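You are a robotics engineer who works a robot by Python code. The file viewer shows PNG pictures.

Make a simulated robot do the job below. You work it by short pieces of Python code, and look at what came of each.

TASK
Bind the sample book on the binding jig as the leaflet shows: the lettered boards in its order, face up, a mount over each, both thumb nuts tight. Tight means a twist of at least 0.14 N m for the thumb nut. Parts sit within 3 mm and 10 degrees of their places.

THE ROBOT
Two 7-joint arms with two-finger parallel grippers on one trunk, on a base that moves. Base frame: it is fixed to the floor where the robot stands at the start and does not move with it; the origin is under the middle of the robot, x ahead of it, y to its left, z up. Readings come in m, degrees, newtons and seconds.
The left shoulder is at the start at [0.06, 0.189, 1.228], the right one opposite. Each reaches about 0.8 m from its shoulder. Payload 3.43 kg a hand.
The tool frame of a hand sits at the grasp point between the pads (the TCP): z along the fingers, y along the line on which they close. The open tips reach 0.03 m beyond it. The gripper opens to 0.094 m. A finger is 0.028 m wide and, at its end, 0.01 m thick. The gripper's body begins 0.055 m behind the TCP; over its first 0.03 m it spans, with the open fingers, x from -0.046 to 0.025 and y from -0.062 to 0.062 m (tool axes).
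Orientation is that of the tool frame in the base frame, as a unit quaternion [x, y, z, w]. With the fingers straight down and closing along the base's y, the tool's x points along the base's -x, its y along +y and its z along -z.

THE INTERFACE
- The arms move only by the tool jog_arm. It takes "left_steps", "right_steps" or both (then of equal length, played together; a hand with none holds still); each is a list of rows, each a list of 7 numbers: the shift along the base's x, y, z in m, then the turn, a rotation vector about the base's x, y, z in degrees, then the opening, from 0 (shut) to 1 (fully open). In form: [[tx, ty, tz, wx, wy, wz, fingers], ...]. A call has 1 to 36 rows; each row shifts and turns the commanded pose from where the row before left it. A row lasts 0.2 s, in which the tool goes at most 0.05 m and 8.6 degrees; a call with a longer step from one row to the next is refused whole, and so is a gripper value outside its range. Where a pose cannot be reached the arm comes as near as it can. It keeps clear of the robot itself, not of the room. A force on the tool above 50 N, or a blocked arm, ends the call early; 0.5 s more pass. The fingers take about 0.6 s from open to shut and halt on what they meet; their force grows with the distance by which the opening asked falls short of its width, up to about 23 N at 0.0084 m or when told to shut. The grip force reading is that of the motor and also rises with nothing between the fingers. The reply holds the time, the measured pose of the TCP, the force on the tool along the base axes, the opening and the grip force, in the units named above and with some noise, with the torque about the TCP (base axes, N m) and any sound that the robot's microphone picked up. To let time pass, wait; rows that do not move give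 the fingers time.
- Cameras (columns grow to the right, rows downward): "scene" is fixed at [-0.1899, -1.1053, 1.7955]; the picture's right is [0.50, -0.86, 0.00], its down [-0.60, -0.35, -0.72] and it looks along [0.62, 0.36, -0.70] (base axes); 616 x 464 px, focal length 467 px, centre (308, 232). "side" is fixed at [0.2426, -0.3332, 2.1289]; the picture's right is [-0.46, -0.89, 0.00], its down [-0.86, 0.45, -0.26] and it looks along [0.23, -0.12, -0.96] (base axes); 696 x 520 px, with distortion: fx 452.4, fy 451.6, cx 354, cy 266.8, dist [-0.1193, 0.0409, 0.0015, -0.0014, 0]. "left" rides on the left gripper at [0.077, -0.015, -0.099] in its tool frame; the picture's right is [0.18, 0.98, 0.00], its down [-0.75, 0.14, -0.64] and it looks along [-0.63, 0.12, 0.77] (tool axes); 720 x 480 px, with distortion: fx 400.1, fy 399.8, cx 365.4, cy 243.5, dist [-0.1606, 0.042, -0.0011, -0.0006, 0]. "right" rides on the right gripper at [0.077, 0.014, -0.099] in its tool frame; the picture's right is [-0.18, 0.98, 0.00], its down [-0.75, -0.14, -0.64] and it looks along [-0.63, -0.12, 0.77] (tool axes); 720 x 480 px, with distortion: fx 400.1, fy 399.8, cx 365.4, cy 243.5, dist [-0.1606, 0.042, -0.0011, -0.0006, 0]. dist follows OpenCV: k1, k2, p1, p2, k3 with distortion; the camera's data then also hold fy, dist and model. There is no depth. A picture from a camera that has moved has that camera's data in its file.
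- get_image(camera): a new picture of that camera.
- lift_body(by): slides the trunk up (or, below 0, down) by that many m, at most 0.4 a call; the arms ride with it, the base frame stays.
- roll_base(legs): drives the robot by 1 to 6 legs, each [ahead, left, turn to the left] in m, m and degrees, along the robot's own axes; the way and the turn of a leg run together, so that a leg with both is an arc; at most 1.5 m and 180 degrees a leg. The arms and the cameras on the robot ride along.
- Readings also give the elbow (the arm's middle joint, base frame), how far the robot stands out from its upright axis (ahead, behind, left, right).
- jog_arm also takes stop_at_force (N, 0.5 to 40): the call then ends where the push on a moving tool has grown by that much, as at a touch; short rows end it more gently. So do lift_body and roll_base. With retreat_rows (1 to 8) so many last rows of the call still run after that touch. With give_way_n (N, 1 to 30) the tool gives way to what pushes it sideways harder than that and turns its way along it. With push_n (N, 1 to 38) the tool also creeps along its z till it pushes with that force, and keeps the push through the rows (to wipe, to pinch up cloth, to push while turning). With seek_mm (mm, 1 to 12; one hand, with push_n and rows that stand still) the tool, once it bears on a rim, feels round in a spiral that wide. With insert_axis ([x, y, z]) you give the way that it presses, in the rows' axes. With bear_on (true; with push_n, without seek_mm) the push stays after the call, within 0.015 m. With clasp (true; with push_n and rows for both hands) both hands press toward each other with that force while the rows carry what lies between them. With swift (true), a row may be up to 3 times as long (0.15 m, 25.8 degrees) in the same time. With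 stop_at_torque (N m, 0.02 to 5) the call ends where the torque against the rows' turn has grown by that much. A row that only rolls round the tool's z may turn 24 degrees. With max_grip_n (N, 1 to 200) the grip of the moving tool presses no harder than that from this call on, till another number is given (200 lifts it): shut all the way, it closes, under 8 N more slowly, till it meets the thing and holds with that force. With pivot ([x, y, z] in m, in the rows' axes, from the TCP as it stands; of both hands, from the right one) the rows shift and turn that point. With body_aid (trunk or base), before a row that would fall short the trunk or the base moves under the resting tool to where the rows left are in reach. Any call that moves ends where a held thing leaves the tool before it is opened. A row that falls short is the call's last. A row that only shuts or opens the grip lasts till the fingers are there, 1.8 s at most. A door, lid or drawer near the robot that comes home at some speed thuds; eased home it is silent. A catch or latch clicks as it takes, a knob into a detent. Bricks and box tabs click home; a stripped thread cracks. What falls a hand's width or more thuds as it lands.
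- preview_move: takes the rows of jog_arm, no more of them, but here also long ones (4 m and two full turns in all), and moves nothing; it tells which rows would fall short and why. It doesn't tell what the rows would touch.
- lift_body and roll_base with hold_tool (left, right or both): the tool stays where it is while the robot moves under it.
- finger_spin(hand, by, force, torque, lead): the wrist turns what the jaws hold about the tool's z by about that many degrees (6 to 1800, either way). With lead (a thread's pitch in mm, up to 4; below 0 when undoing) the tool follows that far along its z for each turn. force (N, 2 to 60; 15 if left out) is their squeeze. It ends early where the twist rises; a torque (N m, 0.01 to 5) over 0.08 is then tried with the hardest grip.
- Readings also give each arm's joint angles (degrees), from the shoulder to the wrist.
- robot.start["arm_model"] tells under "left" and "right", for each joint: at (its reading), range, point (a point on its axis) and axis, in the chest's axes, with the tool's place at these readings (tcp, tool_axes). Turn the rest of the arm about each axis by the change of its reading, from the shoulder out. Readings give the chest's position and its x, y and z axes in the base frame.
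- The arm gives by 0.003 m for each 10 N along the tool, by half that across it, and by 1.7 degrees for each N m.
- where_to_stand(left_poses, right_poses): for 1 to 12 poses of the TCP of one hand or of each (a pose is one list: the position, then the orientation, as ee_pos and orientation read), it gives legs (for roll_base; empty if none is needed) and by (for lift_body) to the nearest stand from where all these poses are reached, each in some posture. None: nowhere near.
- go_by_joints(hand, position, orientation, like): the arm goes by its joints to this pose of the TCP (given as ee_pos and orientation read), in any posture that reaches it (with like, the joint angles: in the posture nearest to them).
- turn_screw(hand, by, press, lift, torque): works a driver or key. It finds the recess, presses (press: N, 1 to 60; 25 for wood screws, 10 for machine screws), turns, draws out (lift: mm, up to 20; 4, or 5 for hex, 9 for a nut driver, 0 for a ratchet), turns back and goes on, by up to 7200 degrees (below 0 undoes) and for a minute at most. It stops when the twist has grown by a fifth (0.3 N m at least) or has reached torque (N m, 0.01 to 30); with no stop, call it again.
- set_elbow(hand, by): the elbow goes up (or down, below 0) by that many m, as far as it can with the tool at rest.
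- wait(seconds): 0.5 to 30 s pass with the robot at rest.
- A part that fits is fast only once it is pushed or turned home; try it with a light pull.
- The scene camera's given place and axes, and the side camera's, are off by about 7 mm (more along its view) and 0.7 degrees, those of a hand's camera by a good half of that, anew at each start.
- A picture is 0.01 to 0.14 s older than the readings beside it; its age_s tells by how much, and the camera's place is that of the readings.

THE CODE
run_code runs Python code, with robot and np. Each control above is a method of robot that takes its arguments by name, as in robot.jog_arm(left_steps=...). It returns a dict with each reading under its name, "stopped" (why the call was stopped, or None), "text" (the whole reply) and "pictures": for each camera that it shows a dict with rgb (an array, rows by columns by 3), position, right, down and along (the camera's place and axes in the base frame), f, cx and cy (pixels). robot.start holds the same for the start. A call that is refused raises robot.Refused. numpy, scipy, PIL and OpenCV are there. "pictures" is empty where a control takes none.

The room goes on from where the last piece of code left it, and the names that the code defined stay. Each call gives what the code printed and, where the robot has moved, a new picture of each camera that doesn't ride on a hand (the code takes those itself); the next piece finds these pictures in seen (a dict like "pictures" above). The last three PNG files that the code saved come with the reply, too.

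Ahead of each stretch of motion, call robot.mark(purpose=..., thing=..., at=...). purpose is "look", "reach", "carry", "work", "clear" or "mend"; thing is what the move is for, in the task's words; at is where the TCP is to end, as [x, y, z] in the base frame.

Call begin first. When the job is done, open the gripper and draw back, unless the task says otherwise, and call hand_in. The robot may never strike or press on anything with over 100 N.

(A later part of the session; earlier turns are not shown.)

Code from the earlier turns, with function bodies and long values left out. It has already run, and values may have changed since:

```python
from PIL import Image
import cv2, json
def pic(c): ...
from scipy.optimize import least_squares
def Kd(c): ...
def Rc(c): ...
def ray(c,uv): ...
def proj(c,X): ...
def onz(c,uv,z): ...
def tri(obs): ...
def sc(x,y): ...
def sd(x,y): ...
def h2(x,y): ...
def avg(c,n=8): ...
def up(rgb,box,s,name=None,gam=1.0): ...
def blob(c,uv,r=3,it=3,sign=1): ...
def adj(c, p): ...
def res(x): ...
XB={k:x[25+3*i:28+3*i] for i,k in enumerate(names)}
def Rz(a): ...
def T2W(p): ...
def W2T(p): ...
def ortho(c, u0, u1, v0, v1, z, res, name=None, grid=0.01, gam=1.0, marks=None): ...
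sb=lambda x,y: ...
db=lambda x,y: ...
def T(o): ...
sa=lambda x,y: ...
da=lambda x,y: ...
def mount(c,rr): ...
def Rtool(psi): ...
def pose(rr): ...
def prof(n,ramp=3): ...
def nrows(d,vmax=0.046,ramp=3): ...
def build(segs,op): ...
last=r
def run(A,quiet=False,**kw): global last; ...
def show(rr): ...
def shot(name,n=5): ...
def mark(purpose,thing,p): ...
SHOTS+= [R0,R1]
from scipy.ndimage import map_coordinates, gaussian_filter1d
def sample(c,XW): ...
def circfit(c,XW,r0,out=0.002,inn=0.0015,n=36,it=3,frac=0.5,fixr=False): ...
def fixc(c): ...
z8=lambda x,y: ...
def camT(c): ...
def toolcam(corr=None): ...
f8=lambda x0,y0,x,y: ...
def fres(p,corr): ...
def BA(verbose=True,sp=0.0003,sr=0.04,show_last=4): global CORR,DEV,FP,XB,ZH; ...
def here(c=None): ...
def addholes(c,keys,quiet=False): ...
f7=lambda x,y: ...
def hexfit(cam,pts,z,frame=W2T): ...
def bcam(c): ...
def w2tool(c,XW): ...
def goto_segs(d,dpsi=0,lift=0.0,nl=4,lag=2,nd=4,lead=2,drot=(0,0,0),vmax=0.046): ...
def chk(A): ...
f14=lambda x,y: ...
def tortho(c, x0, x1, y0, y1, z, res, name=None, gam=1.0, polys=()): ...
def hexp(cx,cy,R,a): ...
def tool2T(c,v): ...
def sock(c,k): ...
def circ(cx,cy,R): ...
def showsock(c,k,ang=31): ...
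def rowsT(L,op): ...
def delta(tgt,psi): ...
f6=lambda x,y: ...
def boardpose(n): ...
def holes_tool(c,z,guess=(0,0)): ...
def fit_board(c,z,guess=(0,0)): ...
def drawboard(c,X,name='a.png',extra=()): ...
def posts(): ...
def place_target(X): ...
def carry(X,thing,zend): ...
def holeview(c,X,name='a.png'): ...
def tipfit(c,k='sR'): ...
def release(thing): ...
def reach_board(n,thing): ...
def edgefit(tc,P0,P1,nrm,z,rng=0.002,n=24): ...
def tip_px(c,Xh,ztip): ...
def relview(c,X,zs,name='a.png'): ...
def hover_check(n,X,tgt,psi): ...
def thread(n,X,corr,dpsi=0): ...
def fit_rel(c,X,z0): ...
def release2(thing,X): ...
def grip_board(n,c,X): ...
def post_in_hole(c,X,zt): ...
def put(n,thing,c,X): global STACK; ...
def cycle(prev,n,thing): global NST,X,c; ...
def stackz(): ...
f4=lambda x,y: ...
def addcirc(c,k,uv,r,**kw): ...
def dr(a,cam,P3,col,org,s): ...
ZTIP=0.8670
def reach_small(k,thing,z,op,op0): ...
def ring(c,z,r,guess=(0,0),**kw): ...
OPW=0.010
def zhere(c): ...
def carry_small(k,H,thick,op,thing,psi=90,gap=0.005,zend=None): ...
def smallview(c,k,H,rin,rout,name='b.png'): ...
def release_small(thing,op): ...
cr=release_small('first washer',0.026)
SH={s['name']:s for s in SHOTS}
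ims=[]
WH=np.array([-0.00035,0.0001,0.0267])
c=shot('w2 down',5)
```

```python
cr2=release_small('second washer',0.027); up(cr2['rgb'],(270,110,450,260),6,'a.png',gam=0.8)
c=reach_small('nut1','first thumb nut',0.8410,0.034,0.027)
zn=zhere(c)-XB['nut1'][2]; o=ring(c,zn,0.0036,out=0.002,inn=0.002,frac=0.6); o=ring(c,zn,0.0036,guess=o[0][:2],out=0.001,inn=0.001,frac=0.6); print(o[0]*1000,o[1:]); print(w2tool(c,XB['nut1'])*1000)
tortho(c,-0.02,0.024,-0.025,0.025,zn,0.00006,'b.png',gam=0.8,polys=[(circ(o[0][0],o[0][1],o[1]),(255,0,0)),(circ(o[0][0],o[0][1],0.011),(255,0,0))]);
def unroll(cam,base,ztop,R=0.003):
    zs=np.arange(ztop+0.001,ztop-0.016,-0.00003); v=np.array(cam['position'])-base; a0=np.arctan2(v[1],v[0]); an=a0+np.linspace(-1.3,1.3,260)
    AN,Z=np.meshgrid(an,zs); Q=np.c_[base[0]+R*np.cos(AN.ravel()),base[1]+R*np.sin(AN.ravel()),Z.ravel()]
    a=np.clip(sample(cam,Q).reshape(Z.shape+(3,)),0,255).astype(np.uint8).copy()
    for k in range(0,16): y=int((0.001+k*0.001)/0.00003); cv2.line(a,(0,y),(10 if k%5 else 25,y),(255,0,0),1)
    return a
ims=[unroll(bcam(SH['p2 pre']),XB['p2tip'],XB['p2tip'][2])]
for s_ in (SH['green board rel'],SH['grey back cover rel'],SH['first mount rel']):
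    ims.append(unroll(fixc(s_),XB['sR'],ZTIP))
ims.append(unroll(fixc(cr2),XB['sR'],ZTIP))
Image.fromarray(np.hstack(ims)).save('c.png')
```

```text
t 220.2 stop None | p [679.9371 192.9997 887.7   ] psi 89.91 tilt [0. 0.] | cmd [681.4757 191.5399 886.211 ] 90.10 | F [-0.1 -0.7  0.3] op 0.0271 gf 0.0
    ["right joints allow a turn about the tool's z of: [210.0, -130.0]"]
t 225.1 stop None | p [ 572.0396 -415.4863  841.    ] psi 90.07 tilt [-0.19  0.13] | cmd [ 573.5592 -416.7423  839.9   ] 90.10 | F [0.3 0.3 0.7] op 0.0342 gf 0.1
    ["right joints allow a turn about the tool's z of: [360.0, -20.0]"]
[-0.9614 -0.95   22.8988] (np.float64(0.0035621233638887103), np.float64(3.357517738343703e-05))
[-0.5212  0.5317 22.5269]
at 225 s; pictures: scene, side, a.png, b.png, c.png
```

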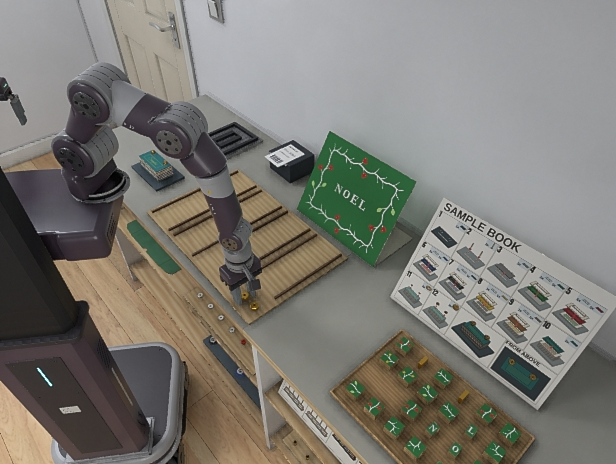

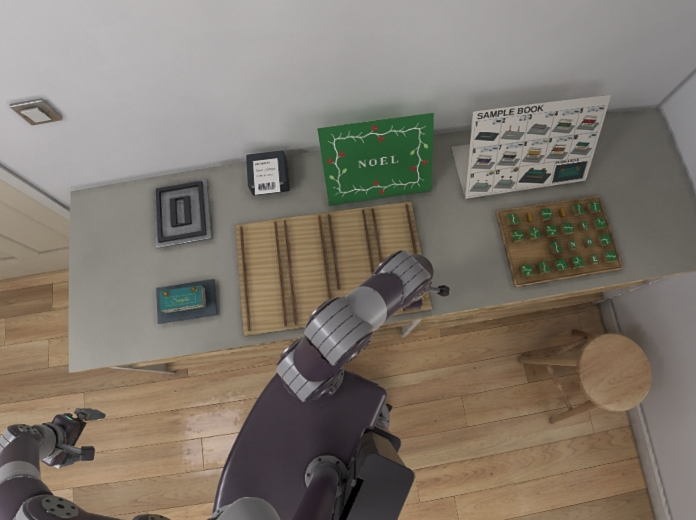

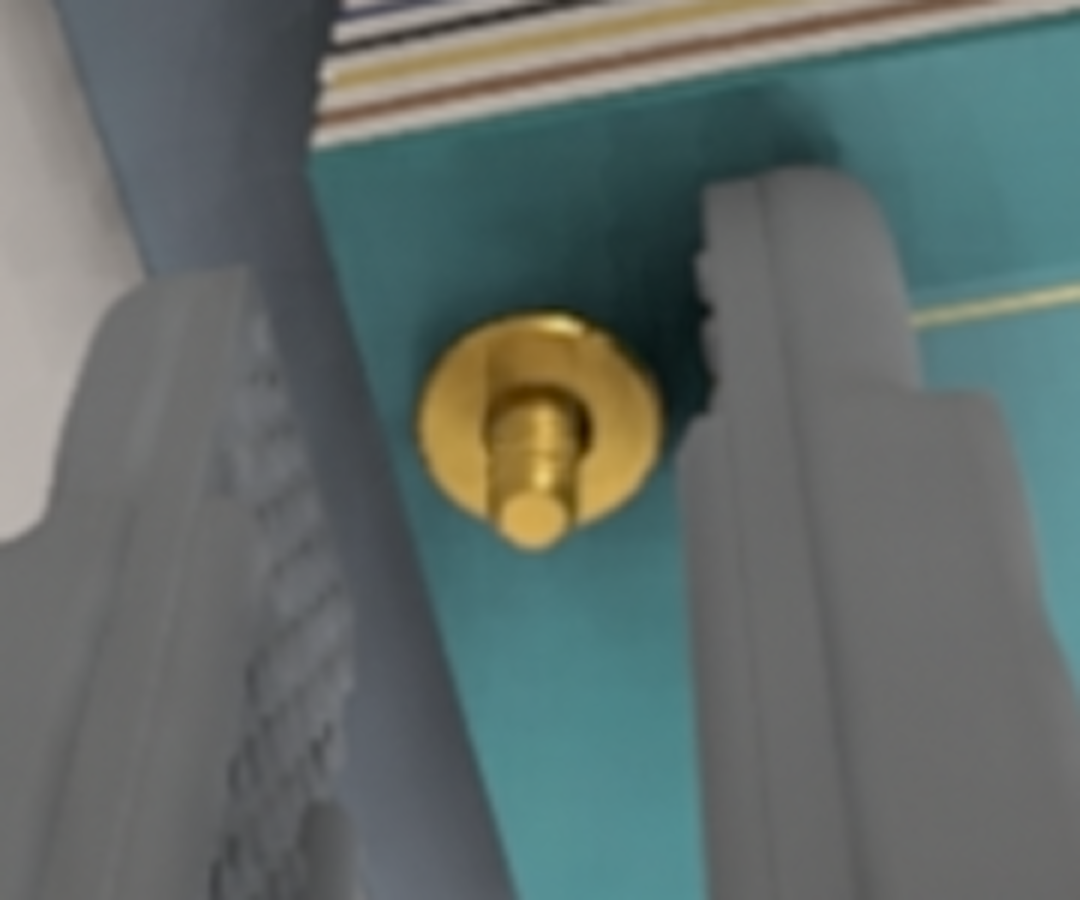

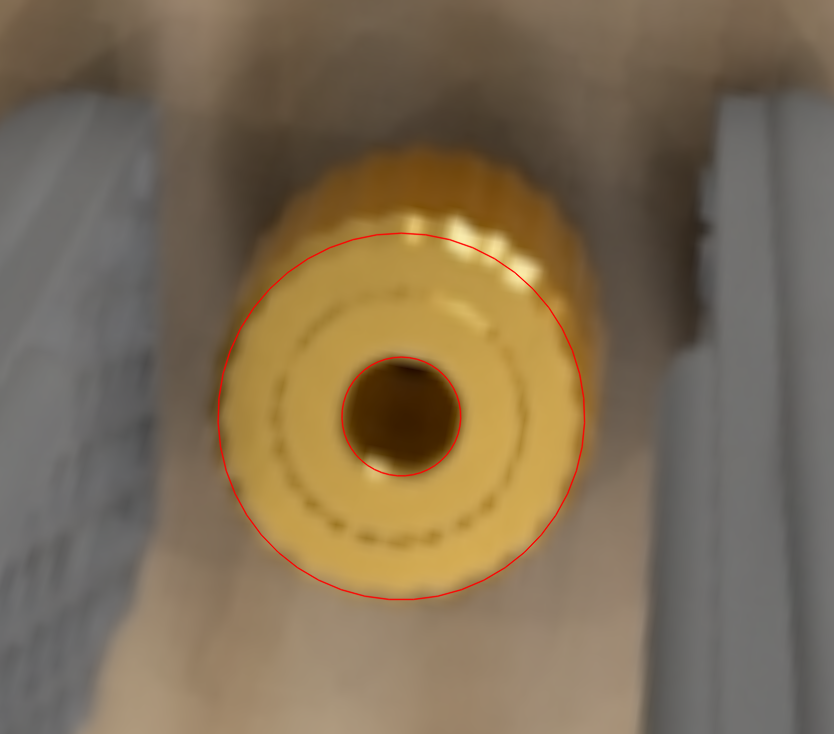

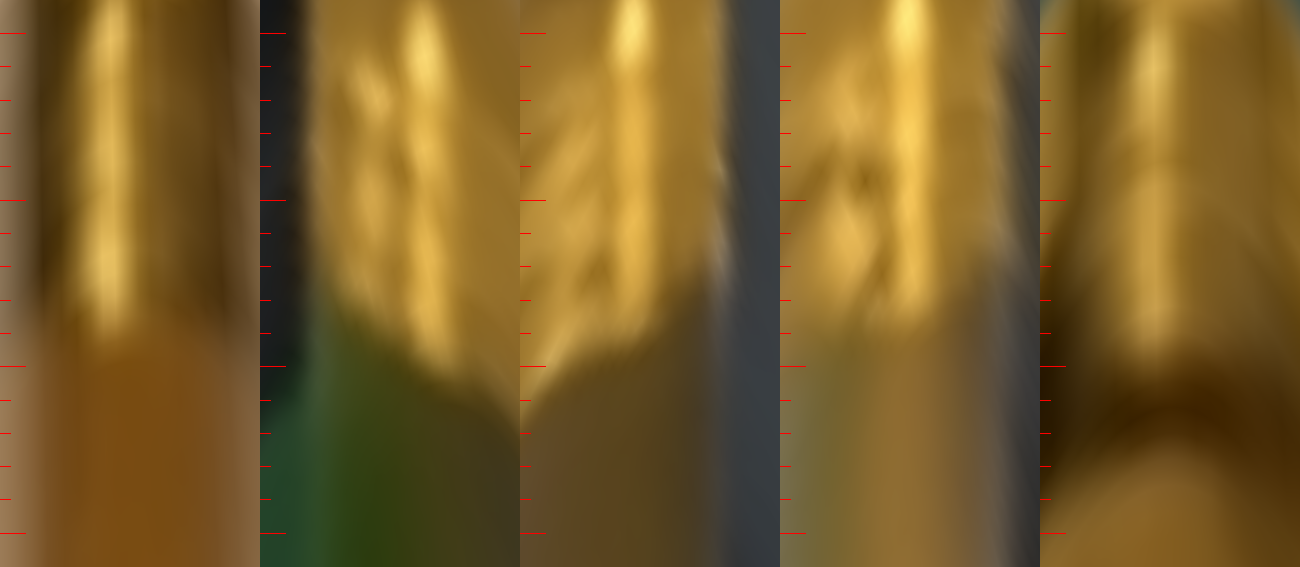

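```python
OPN=0.012
run(np.vstack([rowsT([(0.7,0.8,0)],0.029),rowsT([(0,0,0)],OPN)])); c=shot('nut1 grip',4)
zn=(zhere(c)-XB['nut1'][2]+zn)/2; o=ring(c,zn,0.0036,guess=(-0.0003,0),out=0.0015,inn=0.001,frac=0.6); print(o[0]*1000,o[1:]); NH=o[0].copy()
tortho(c,-0.02,0.024,-0.025,0.025,zn,0.00006,'b.png',gam=0.8,polys=[(circ(o[0][0],o[0][1],o[1]),(255,0,0)),(circ(o[0][0],o[0][1],0.011),(255,0,0))]);
print(camT(c))
```

```text
t 225.7 stop None | p [ 573.116  -415.5258  840.8   ] psi 90.07 tilt [-0.19  0.13] | cmd [ 574.2592 -415.9423  839.9   ] 90.10 | F [0.2 0.7 0.2] op 0.0219 gf 23.0
    ["right joints allow a turn about the tool's z of: [360.0, -20.0]"]
[-0.9061 -0.0546 22.8787] (np.float64(0.0035759759968906485), np.float64(5.1609727789915776e-05))
(array([ 0.5722, -0.4166,  0.8405]), np.float64(89.93117478652027), array([-0.1118,  0.0357]))
at 226 s; pictures: scene, side, b.png
```

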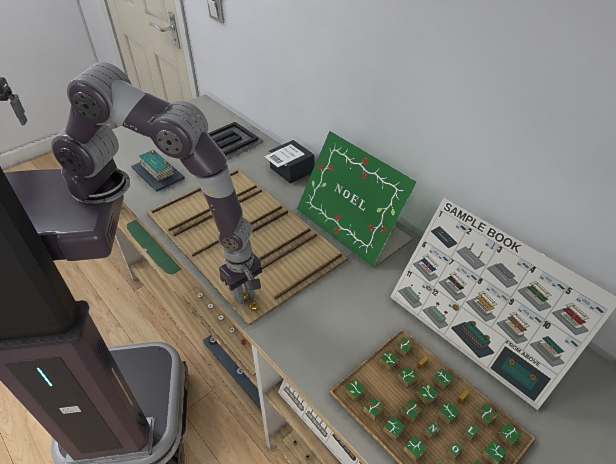

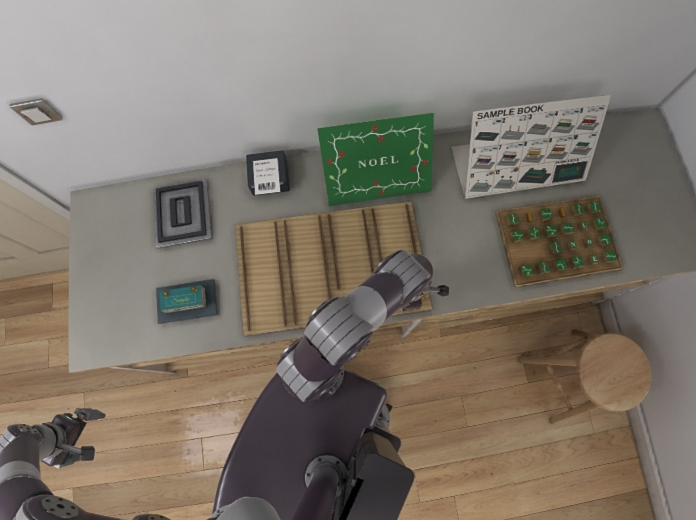

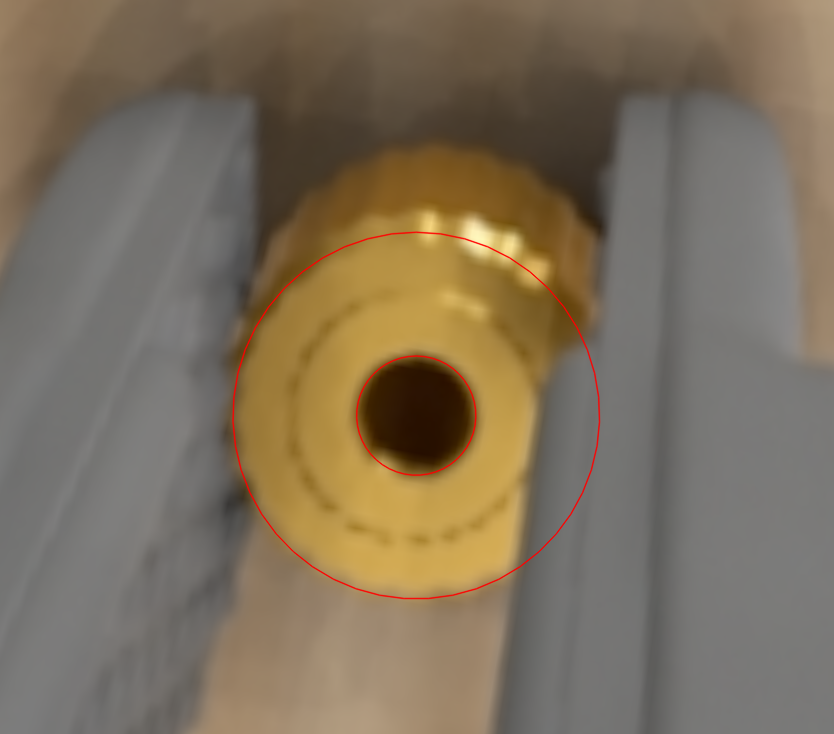

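```python
OFF=np.array([-0.0010,0.0008,0.0011])
tgt=carry_small('sL',NH,0.010,OPN,'first thumb nut onto the left post',gap=0.004,zend=ZTIP+0.031); c=shot('nut1 hover',5)
print('to go',(tgt-camT(c)[0])*1000,(tgt-pose(last)[0])*1000,camT(c)[2],pose(last)[2])
o=ring(c,NH[2],0.0036,guess=NH[:2],out=0.0015,inn=0.001,frac=0.6); print(o[0]*1000,o[1:])
ZCOV=0.8546
def refpost(cr,tipuv):
    tc=toolcam(); tc['rgb']=cr['rgb']; z=zhere(cr)
    o=circfit(tc,onz(tc,tipuv,z-ZTIP)[0],0.0021,out=0.0004,inn=0.0004,frac=0.9)
    w=circfit(tc,np.r_[o[0][:2],z-ZCOV-0.002],0.0078,out=0.0012,inn=0.0012,frac=0.9)
    print('tip',o[0]*1000,o[1:],'washer',w[0]*1000,w[1:]); return o[0],z
REF={'sL':(cr,)+refpost(cr,(270+517/6-.5,110+518/6-.5)),'sR':(cr2,)+refpost(cr2,(270+533/6-.5,110+520/6-.5))}
up(c['rgb'],(0,0,720,480),1.5,'a.png'); up(cr['rgb'],(0,0,720,480),1.5,'b.png');
```

```text
t 230.4 stop None | p [675.8936 277.2689 903.7   ] psi 90.07 tilt [-0.16 -0.03] | cmd [678.4083 275.7832 902.7787] 90.10 | F [-0.   0.7 -0.1] op 0.0219 gf 22.5
    ["right joints allow a turn about the tool's z of: [200.0, -130.0]"]
to go [1.2366 0.3833 0.6356] [ 1.5147 -0.6857  0.1787] [-0.1396 -0.0896] [-0.1597 -0.0278]
[-0.8739 -0.1087 22.8787] (np.float64(0.003614766600724673), np.float64(5.516196346363111e-06))
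tip [-0.3627  0.0349 20.1819] (np.float64(0.0020287059303258025), np.float64(8.21884101097456e-06)) washer [ 0.0817 -0.0766 30.5819] (np.float64(0.007858486952845163), np.float64(0.00014288488608718564))
tip [-0.8048  0.9727 20.3192] (np.float64(0.0020045112164983887), np.float64(1.743513603722998e-05)) washer [-0.46    1.2635 30.7192] (np.float64(0.007884934804645598), np.float64(0.0001881017113587913))
at 230 s; pictures: scene, side, a.png, b.png
```

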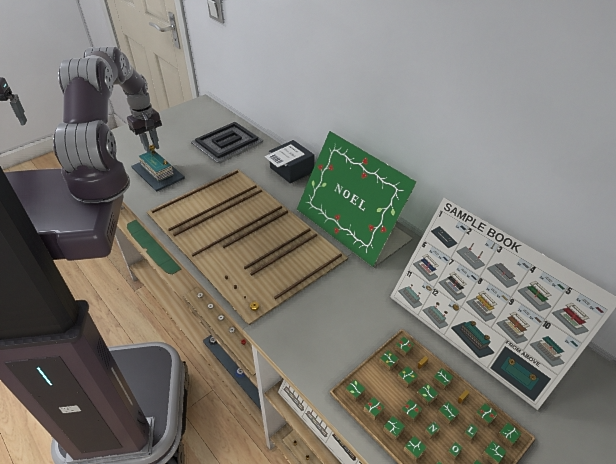

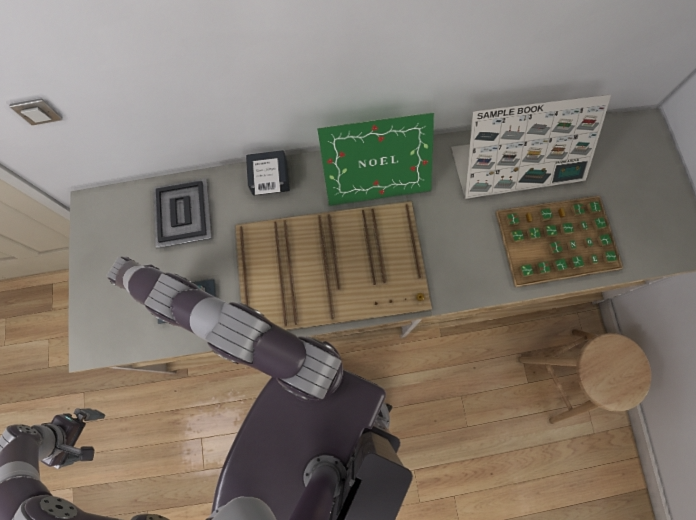

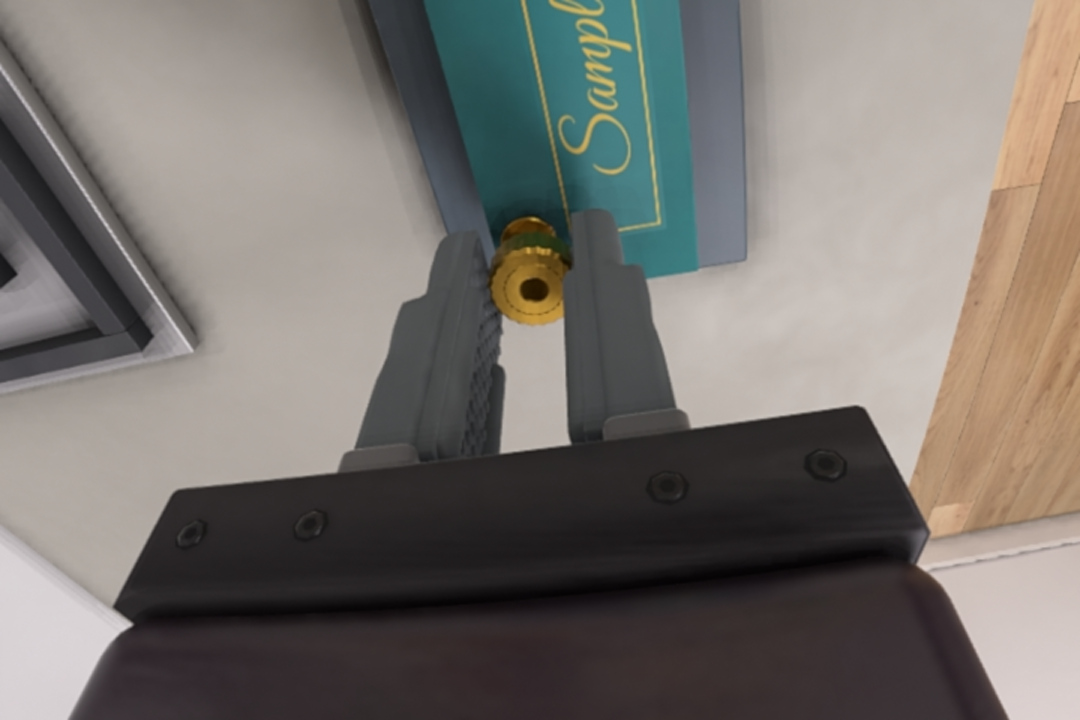

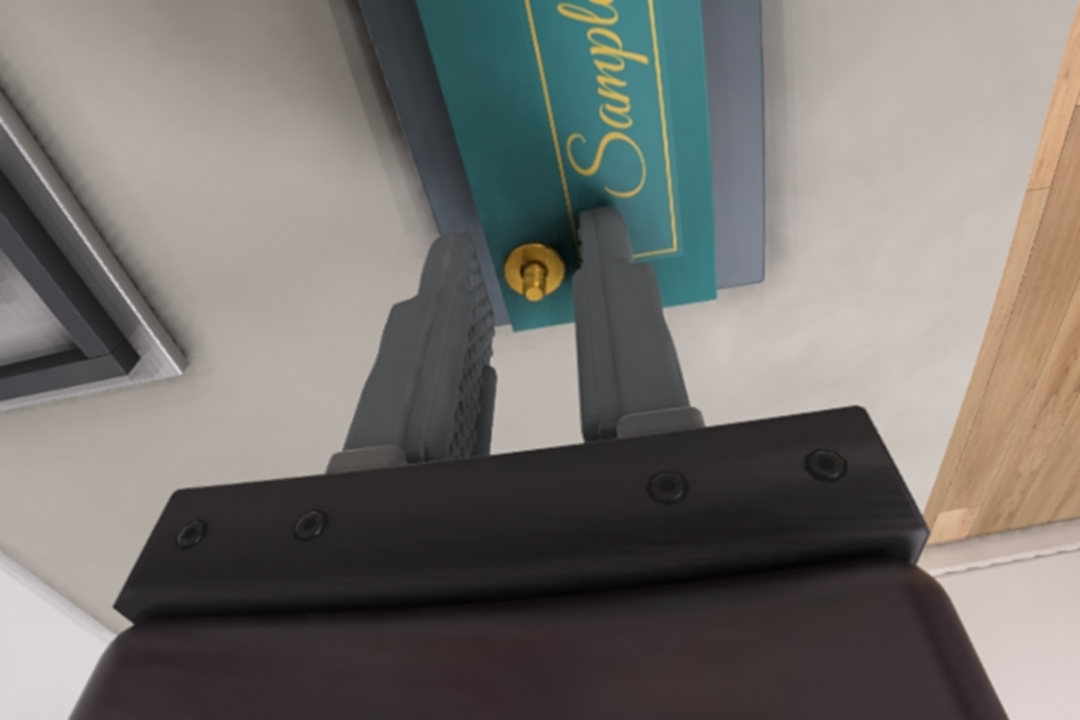

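```python
from scipy.ndimage import gaussian_filter
def goldmap(c):
    a=np.asarray(c['rgb'],float); g=(a[:,:,0]-a[:,:,2])/(a.sum(2)+30); g=gaussian_filter(g,0.7)-gaussian_filter(g,5)
    return g
def locate(c,k,box,init=None):
    """post tip in c's tool frame, from the cover pattern; box in ref tool mm"""
    cr_,tip,z=REF[k]; tc=toolcam(); zr=z-ZCOV
    gx,gy=np.meshgrid(np.arange(box[0],box[1],0.3),np.arange(box[2],box[3],0.3)); Q=np.c_[gx.ravel()/1000,gy.ravel()/1000,np.full(gx.size,zr)]
    def smp(g,X): uv=proj(tc,X); return map_coordinates(g,[uv[:,1],uv[:,0]],order=1,mode='nearest')
    g0=smp(goldmap(cr_),Q); G=goldmap(c)
    dpsi=(camT(c)[1]+pose(c['rr'])[1]-camT(cr_)[1]-pose(cr_['rr'])[1])/2
    def tf(p,X): return (X-[tip[0],tip[1],0])@Rz(p[3]).T+[p[0]/1000,p[1]/1000,p[2]/1000]
    best=None
    for x0 in(-1.5,0,1.5):
      for y0 in(-1.5,0,1.5):
        s=least_squares(lambda p:np.r_[p[4]*smp(G,tf(p,Q))-g0],[x0,y0,(zhere(c)-z)*1000,dpsi,1],loss='soft_l1',f_scale=0.02,diff_step=None,x_scale=[1,1,1,1,1],max_nfev=25)
        if best is None or s.cost<best.cost: best=s
    p=best.x; print('fit',np.round(p,2),'dz read',round((zhere(c)-z)*1000,2),'dpsi read',round(dpsi,2),'res',round(np.std(best.fun)/np.std(g0),2))
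    return tf(p,tip[None])[0]
BOXL=(19,52,8,44)
t=locate(c,'sL',BOXL); print('post tip in tool',t*1000,'nut',NH*1000,'to go',tool2T(c,t-NH)*1000)
```

```text
fit [-0.58 -1.84 16.08  0.1   1.02] dz read 16.43 dpsi read 0.16 res 0.12
post tip in tool [-0.5837 -1.8432 36.2614] nut [-0.9061 -0.0546 22.8787] to go [  1.756   -0.3436 -13.3866]
at 230 s; pictures: none, as the robot has not moved
```

```python
run(rowsT([(1.6,-0.2,-1.5),(0,0,0),(0,0,0)],OPN)); c=shot('nut1 hover2',5)
t=locate(c,'sL',BOXL); print('to go',tool2T(c,t-NH)*1000)
```

```text
t 231.3 stop None | p [676.8084 277.384  903.7   ] psi 90.07 tilt [-0.16 -0.03] | cmd [680.0083 275.5832 901.2787] 90.10 | F [-0.   0.6 -1.2] op 0.0219 gf 22.7
    ["right joints allow a turn about the tool's z of: [200.0, -130.0]"]
fit [-0.41 -0.62 15.9   0.09  1.03] dz read 15.86 dpsi read 0.16 res 0.12
to go [  0.5469  -0.4989 -13.2086]
at 231 s; pictures: scene, side
```

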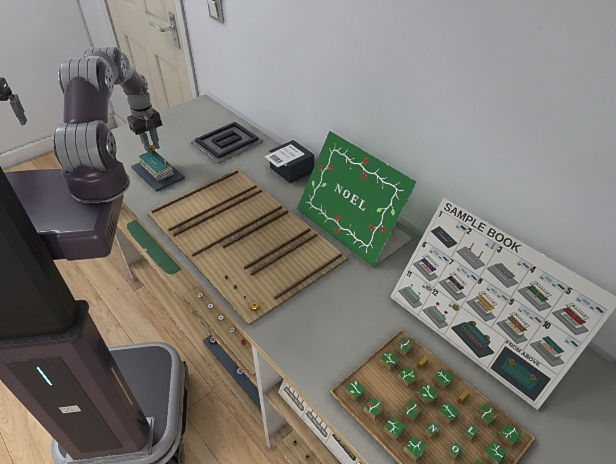

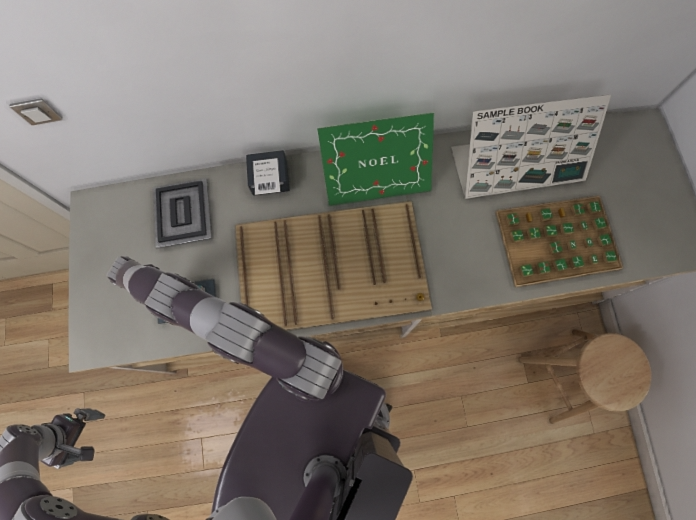

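```python
run(rowsT([(0.1,-0.35,-1.2)]+[(0,0,-1.2)]*8,OPN),stop_at_force=3); c=shot('nut1 touch',5)
t=locate(c,'sL',BOXL); print('post in tool',t*1000,'to go',tool2T(c,t-NH)*1000,last['right_ft_torque'])
o=ring(c,NH[2],0.0036,guess=NH[:2],out=0.0015,inn=0.001,frac=0.6); print(o[0]*1000,o[1:])
up(c['rgb'],(270,110,450,260),6,'a.png',gam=0.8);
```

```text
t 233.3 stop stopped in row 8 (right hand): the force on the tool changed by as much as was asked; the commanded pose now lies on the row's line, as far along as the tool got | p [678.5507 277.2644 895.6   ] psi 90.07 tilt [-0.16 -0.03] | cmd [680.1083 275.2332 890.4787] 90.10 | F [ 0.7 -1.3  2.3] op 0.0219 gf 23.2
    ["right joints allow a turn about the tool's z of: [200.0, -130.0]", "stopped in row 8 (right hand): the force on the tool changed by as much as was asked; the commanded pose now lies on the row's line, as far along as the tool got"]
fit [-0.24  0.12  9.14 -0.05  1.02] dz read 7.86 dpsi read 0.13 res 0.07
post in tool [-0.2445  0.1181 29.3173] to go [-0.1875 -0.6704 -6.4373] [-0.02, 0.0, 0.02]
[-0.8298 -0.0937 22.8787] (np.float64(0.0036436218778862287), np.float64(1.0492621144680796e-05))
at 233 s; pictures: scene, side, a.png
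```

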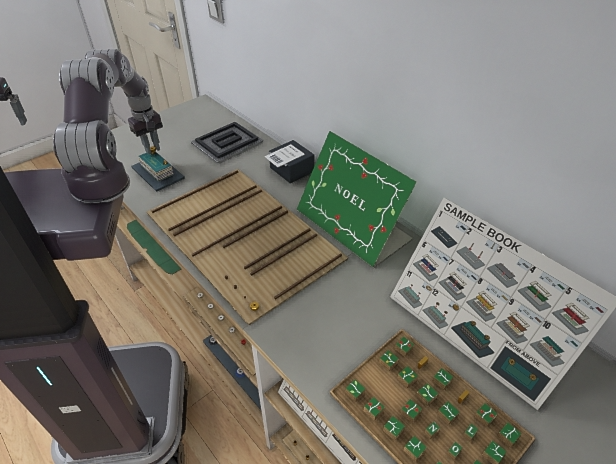

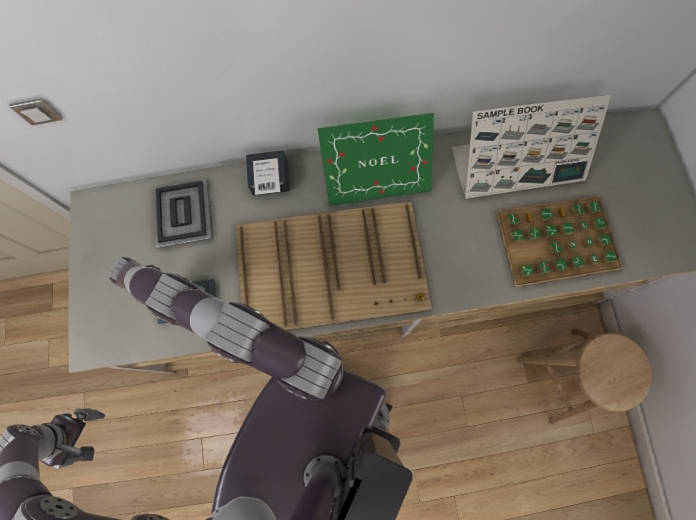

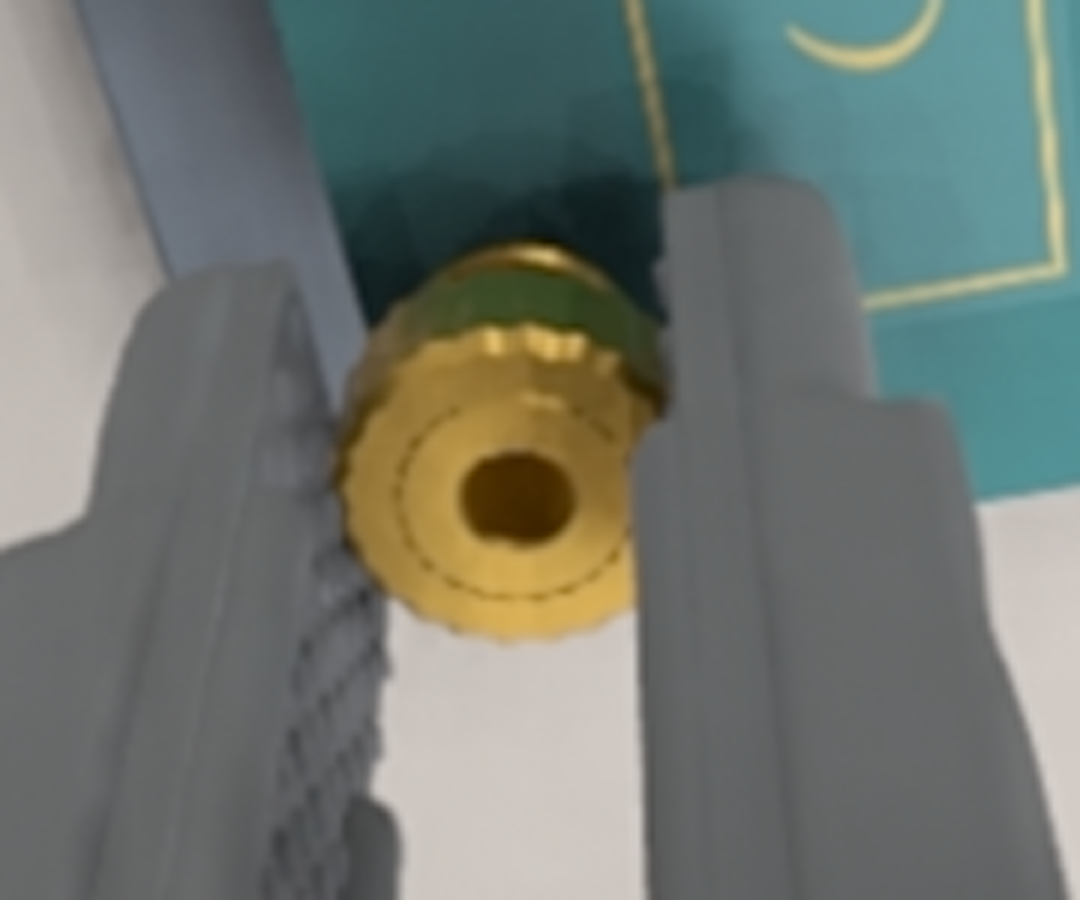

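```python
mark('work','first thumb nut',W2T(last['right_ee_pos'])-[0,0,0.0065])
last=robot.finger_spin(hand='right',by=720,force=15,lead=1.0); print(last['text'])
c=shot('nut1 s1',5); up(c['rgb'],(0,0,720,480),2,'a.png',gam=0.8);
```

```text
t: 269.1
left_ee_pos: [0.4267, 0.2697, 1.0897]
left_orientation: [-0.32, 0.947, 0.0, -0.001]
left_ft_force: [0.3, 0.1, 0.7]
left_mean force: [-0.09, -0.22, -0.14]
left_ft_torque: [0.03, 0.02, -0.01]
left_opening: 0.094
left_gripper_force: 0.0
left_joint angles: [-2.0, 35.0, -2.3, 104.4, -0.1, 42.8, 2.1]
left_elbow: [0.2552, 0.1455, 1.4707]
right_ee_pos: [0.7316, 0.0323, 0.895]
right_orientation: [0.821, 0.571, -0.005, -0.002]
right_ft_force: [-0.8, -0.1, 1.3]
right_mean force: [-0.09, -0.15, 0.08]
right_ft_torque: [0.05, -0.03, 0.0]
right_opening: 0.0349
right_gripper_force: 0.0
right_joint angles: [1.2, 63.3, 23.1, 49.7, 0.2, 44.4, 146.2]
right_elbow: [0.5582, -0.093, 1.2701]
trunk travel left (down, up): [-0.797, 0.193]
robot x, y, heading: [0.1538, -0.1581, 37.6]
stands out: [0.675, 0.233, 0.257, 0.256]
chest position: [0.1561, -0.1576, 1.2252]
chest axes: [[0.7947, 0.607, -0.0024], [-0.607, 0.7947, 0.0001], [0.002, 0.0014, 1.0]]
fingers rolled: 720.0
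strokes: 5
at 269 s; pictures: scene, side, a.png
```

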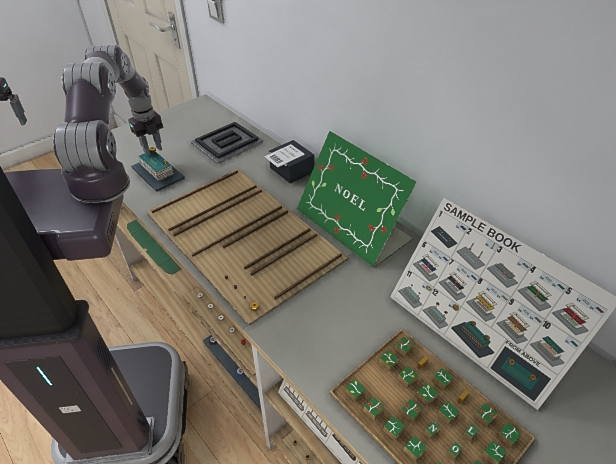

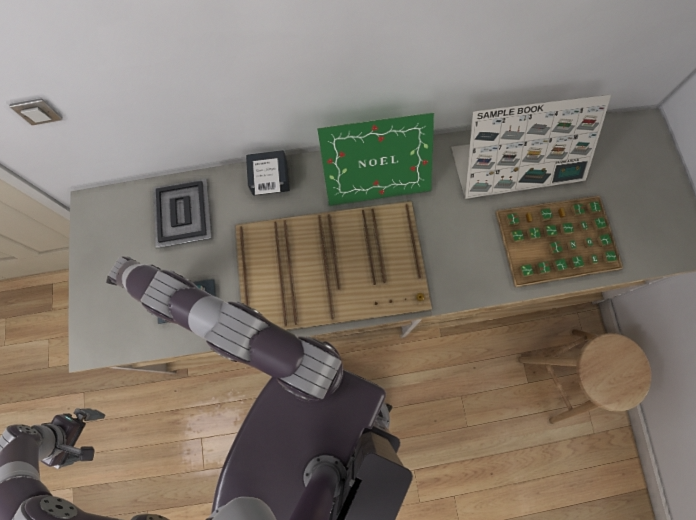

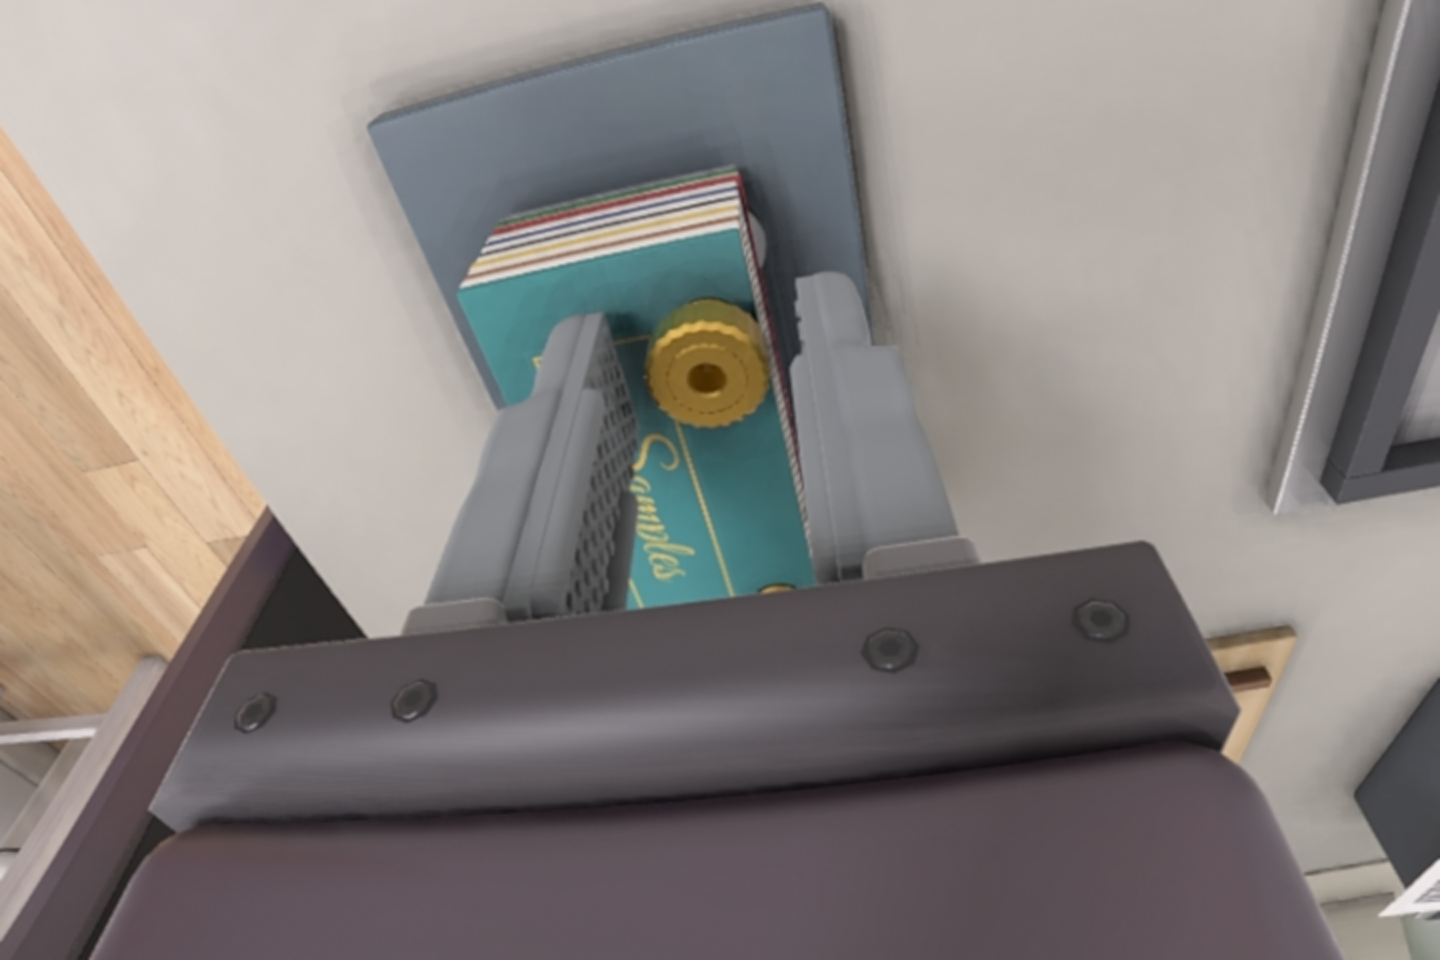

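```python
def nutmeas(c,z0=0.023):
    tc=toolcam();tc['rgb']=c['rgb']
    o=circfit(tc,[0,0,z0],0.0036,out=0.002,inn=0.002,frac=0.6,it=2); o=circfit(tc,o[0],0.0036,out=0.001,inn=0.001,frac=0.6)
    # groove ring: darkest radius
    an=np.linspace(0,2*np.pi,72,endpoint=False); rs=np.arange(0.0062,0.0085,0.00002); E=[]
    for a_ in an:
        Q=o[0]+np.c_[rs*np.cos(a_),rs*np.sin(a_),0*rs]; s=gaussian_filter1d(sample(tc,Q).sum(1),4,mode='nearest'); s=s-np.linspace(s[0],s[-1],len(s)); k=np.argmin(s)
        if s[k]<-6: E.append(Q[k,:2])
    E=np.array(E); s=least_squares(lambda p:np.hypot(*(E-p[:2]).T)-p[2],np.r_[o[0][:2],0.0073],loss='cauchy',f_scale=0.00008,x_scale=1e-3)
    return o[0],o[1],s.x,len(E)
SH={s['name']:s for s in SHOTS}
for n in('nut1 pre','nut1 grip','nut1 hover','nut1 touch','nut1 s1'):
    m=nutmeas(SH[n],0.02288); print(n,np.round(m[0]*1000,2),round(m[1]*1000,3),np.round(m[2]*1000,3),m[3],'z cam/tcp',round(camT(SH[n])[0][2]*1000,1),pose(SH[n]['rr'])[0][2])
print(pose(last),camT(c))
tc=toolcam()
for z in(0.038,0.039,0.040,0.041): 
    q=onz(tc,[h2(458,290),h2(739,228)],z); print(z,q[:,:2].ravel()*1000,np.linalg.norm(q[0]-q[1]))
up(c['rgb'],(220,70,420,230),7,'a.png',gam=0.8);
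```

```text
nut1 pre [-0.98 -0.94 22.88] 3.557 [-1.02  -0.99   7.406] 66 z cam/tcp 840.4 0.8409999999999999
nut1 grip [-0.9  -0.04 22.88] 3.587 [-0.948 -0.065  7.494] 63 z cam/tcp 840.5 0.8407999999999999
nut1 hover [-0.86 -0.12 22.88] 3.618 [-0.844 -0.133  7.438] 60 z cam/tcp 903.2 0.9036999999999998
nut1 touch [-0.82 -0.1  22.88] 3.638 [-0.814 -0.118  7.453] 62 z cam/tcp 898.0 0.8955999999999998
nut1 s1 [ 1.18 -0.84 22.88] 3.414 [ 0.816 -0.74   7.45 ] 54 z cam/tcp 893.7 0.8949999999999999
(array([0.6779, 0.277 , 0.895 ]), np.float64(-90.66176440735202), array([-0.5192, -0.3335])) (array([0.679 , 0.2779, 0.8937]), np.float64(-90.51030244316316), array([-0.4723, -0.3355]))
0.038 [ 21.4241 -47.03    23.0523   9.3945] 0.05644797093201485
0.039 [ 21.0201 -47.4901  22.6598   9.3309] 0.05684469446928339
0.04 [ 20.6161 -47.9503  22.2672   9.2673] 0.057241418006551914
0.041 [ 20.2121 -48.4104  21.8746   9.2038] 0.057638141543820444
at 269 s; pictures: a.png
```

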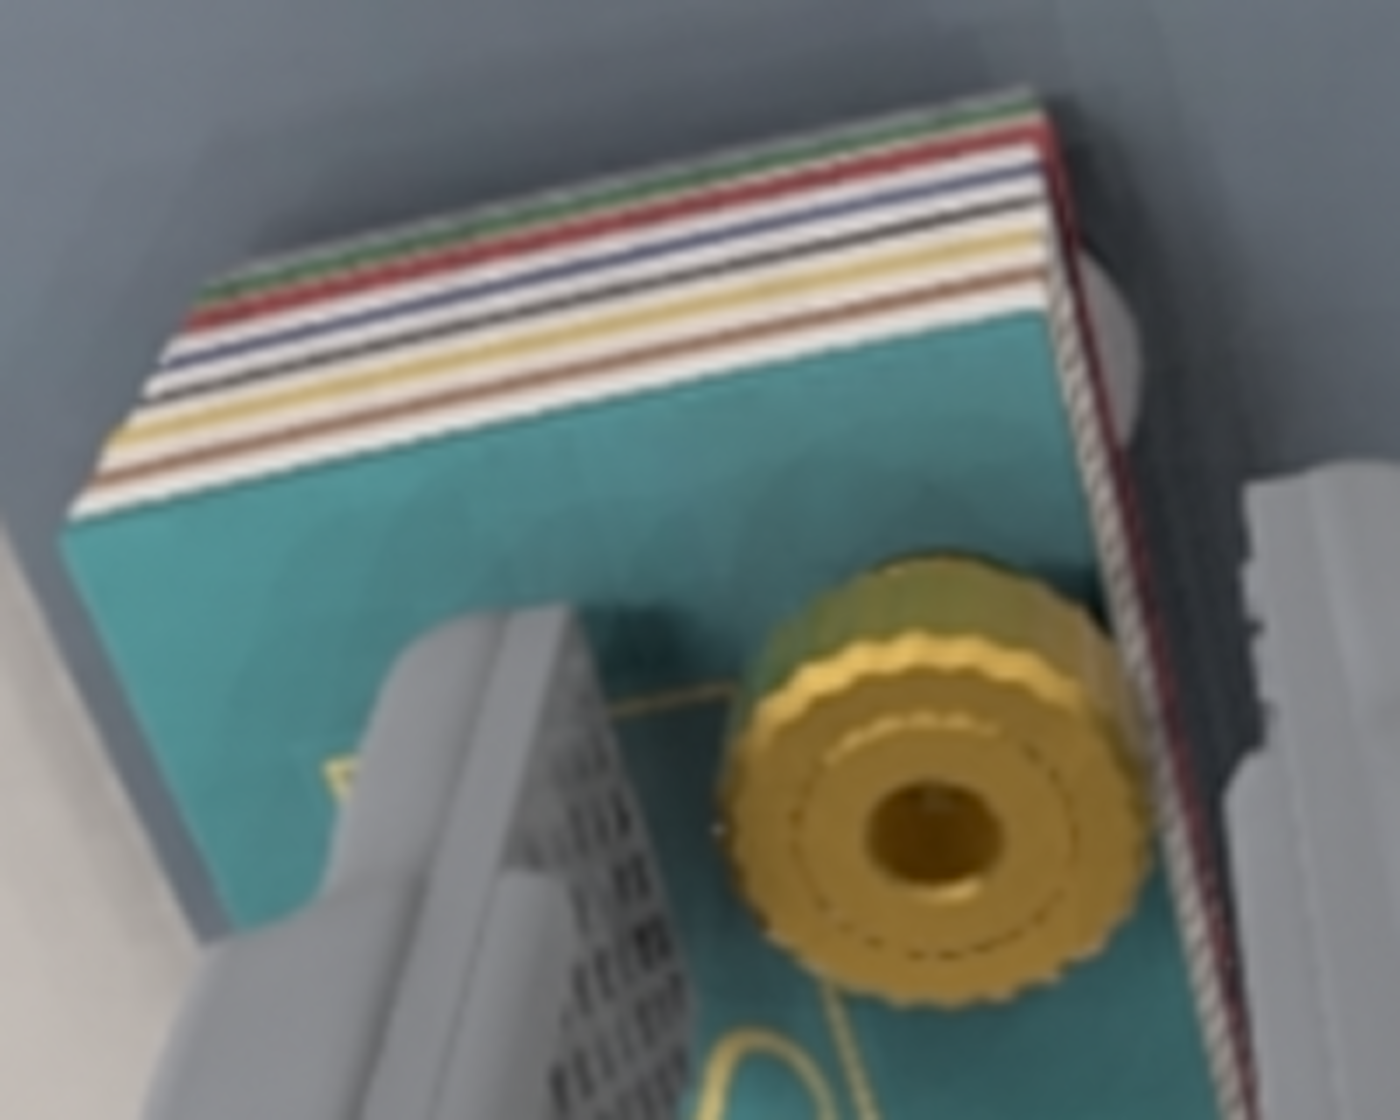

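```python
last=robot.finger_spin(hand='right',by=1800,force=15,lead=1.0,torque=0.2); print('\n'.join(l for l in last['text'].split('\n') if not l.startswith('left_')))
c=shot('nut1 s2',5); up(c['rgb'],(0,0,720,480),2,'a.png',gam=0.8);
print(pose(last),camT(c)); m=nutmeas(c,0.02288); print(np.round(m[0]*1000,2),round(m[1]*1000,3),np.round(m[2]*1000,3),m[3])
```

```text
t: 330.0
right_ee_pos: [0.733, 0.0334, 0.8929]
right_orientation: [0.036, 0.999, -0.004, -0.008]
right_ft_force: [-1.0, -0.2, -0.4]
right_mean force: [0.09, -0.09, 0.25]
right_ft_torque: [-0.01, -0.01, -0.01]
right_opening: 0.0349
right_gripper_force: 0.0
right_joint angles: [1.2, 65.7, 19.2, 51.2, 0.3, 44.7, 40.2]
right_elbow: [0.5632, -0.0923, 1.2721]
trunk travel left (down, up): [-0.797, 0.193]
robot x, y, heading: [0.1538, -0.1581, 37.6]
stands out: [0.63, 0.233, 0.257, 0.256]
chest position: [0.1561, -0.1576, 1.2252]
chest axes: [[0.7947, 0.607, -0.0025], [-0.607, 0.7947, 0.0001], [0.002, 0.0014, 1.0]]
fingers rolled: 848.0
strokes: 7
stopped: the twist at the wrist rose to the torque asked for
(array([0.6788, 0.2785, 0.8929]), np.float64(15.568502289915209), array([-0.735 , -0.7148])) (array([0.68  , 0.2803, 0.8913]), np.float64(15.425821027649173), array([-0.7882, -0.6007]))
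[ 0.38 -0.65 22.88] 3.438 [ 0.081 -0.688  7.516] 61
at 330 s; pictures: scene, side, a.png
```

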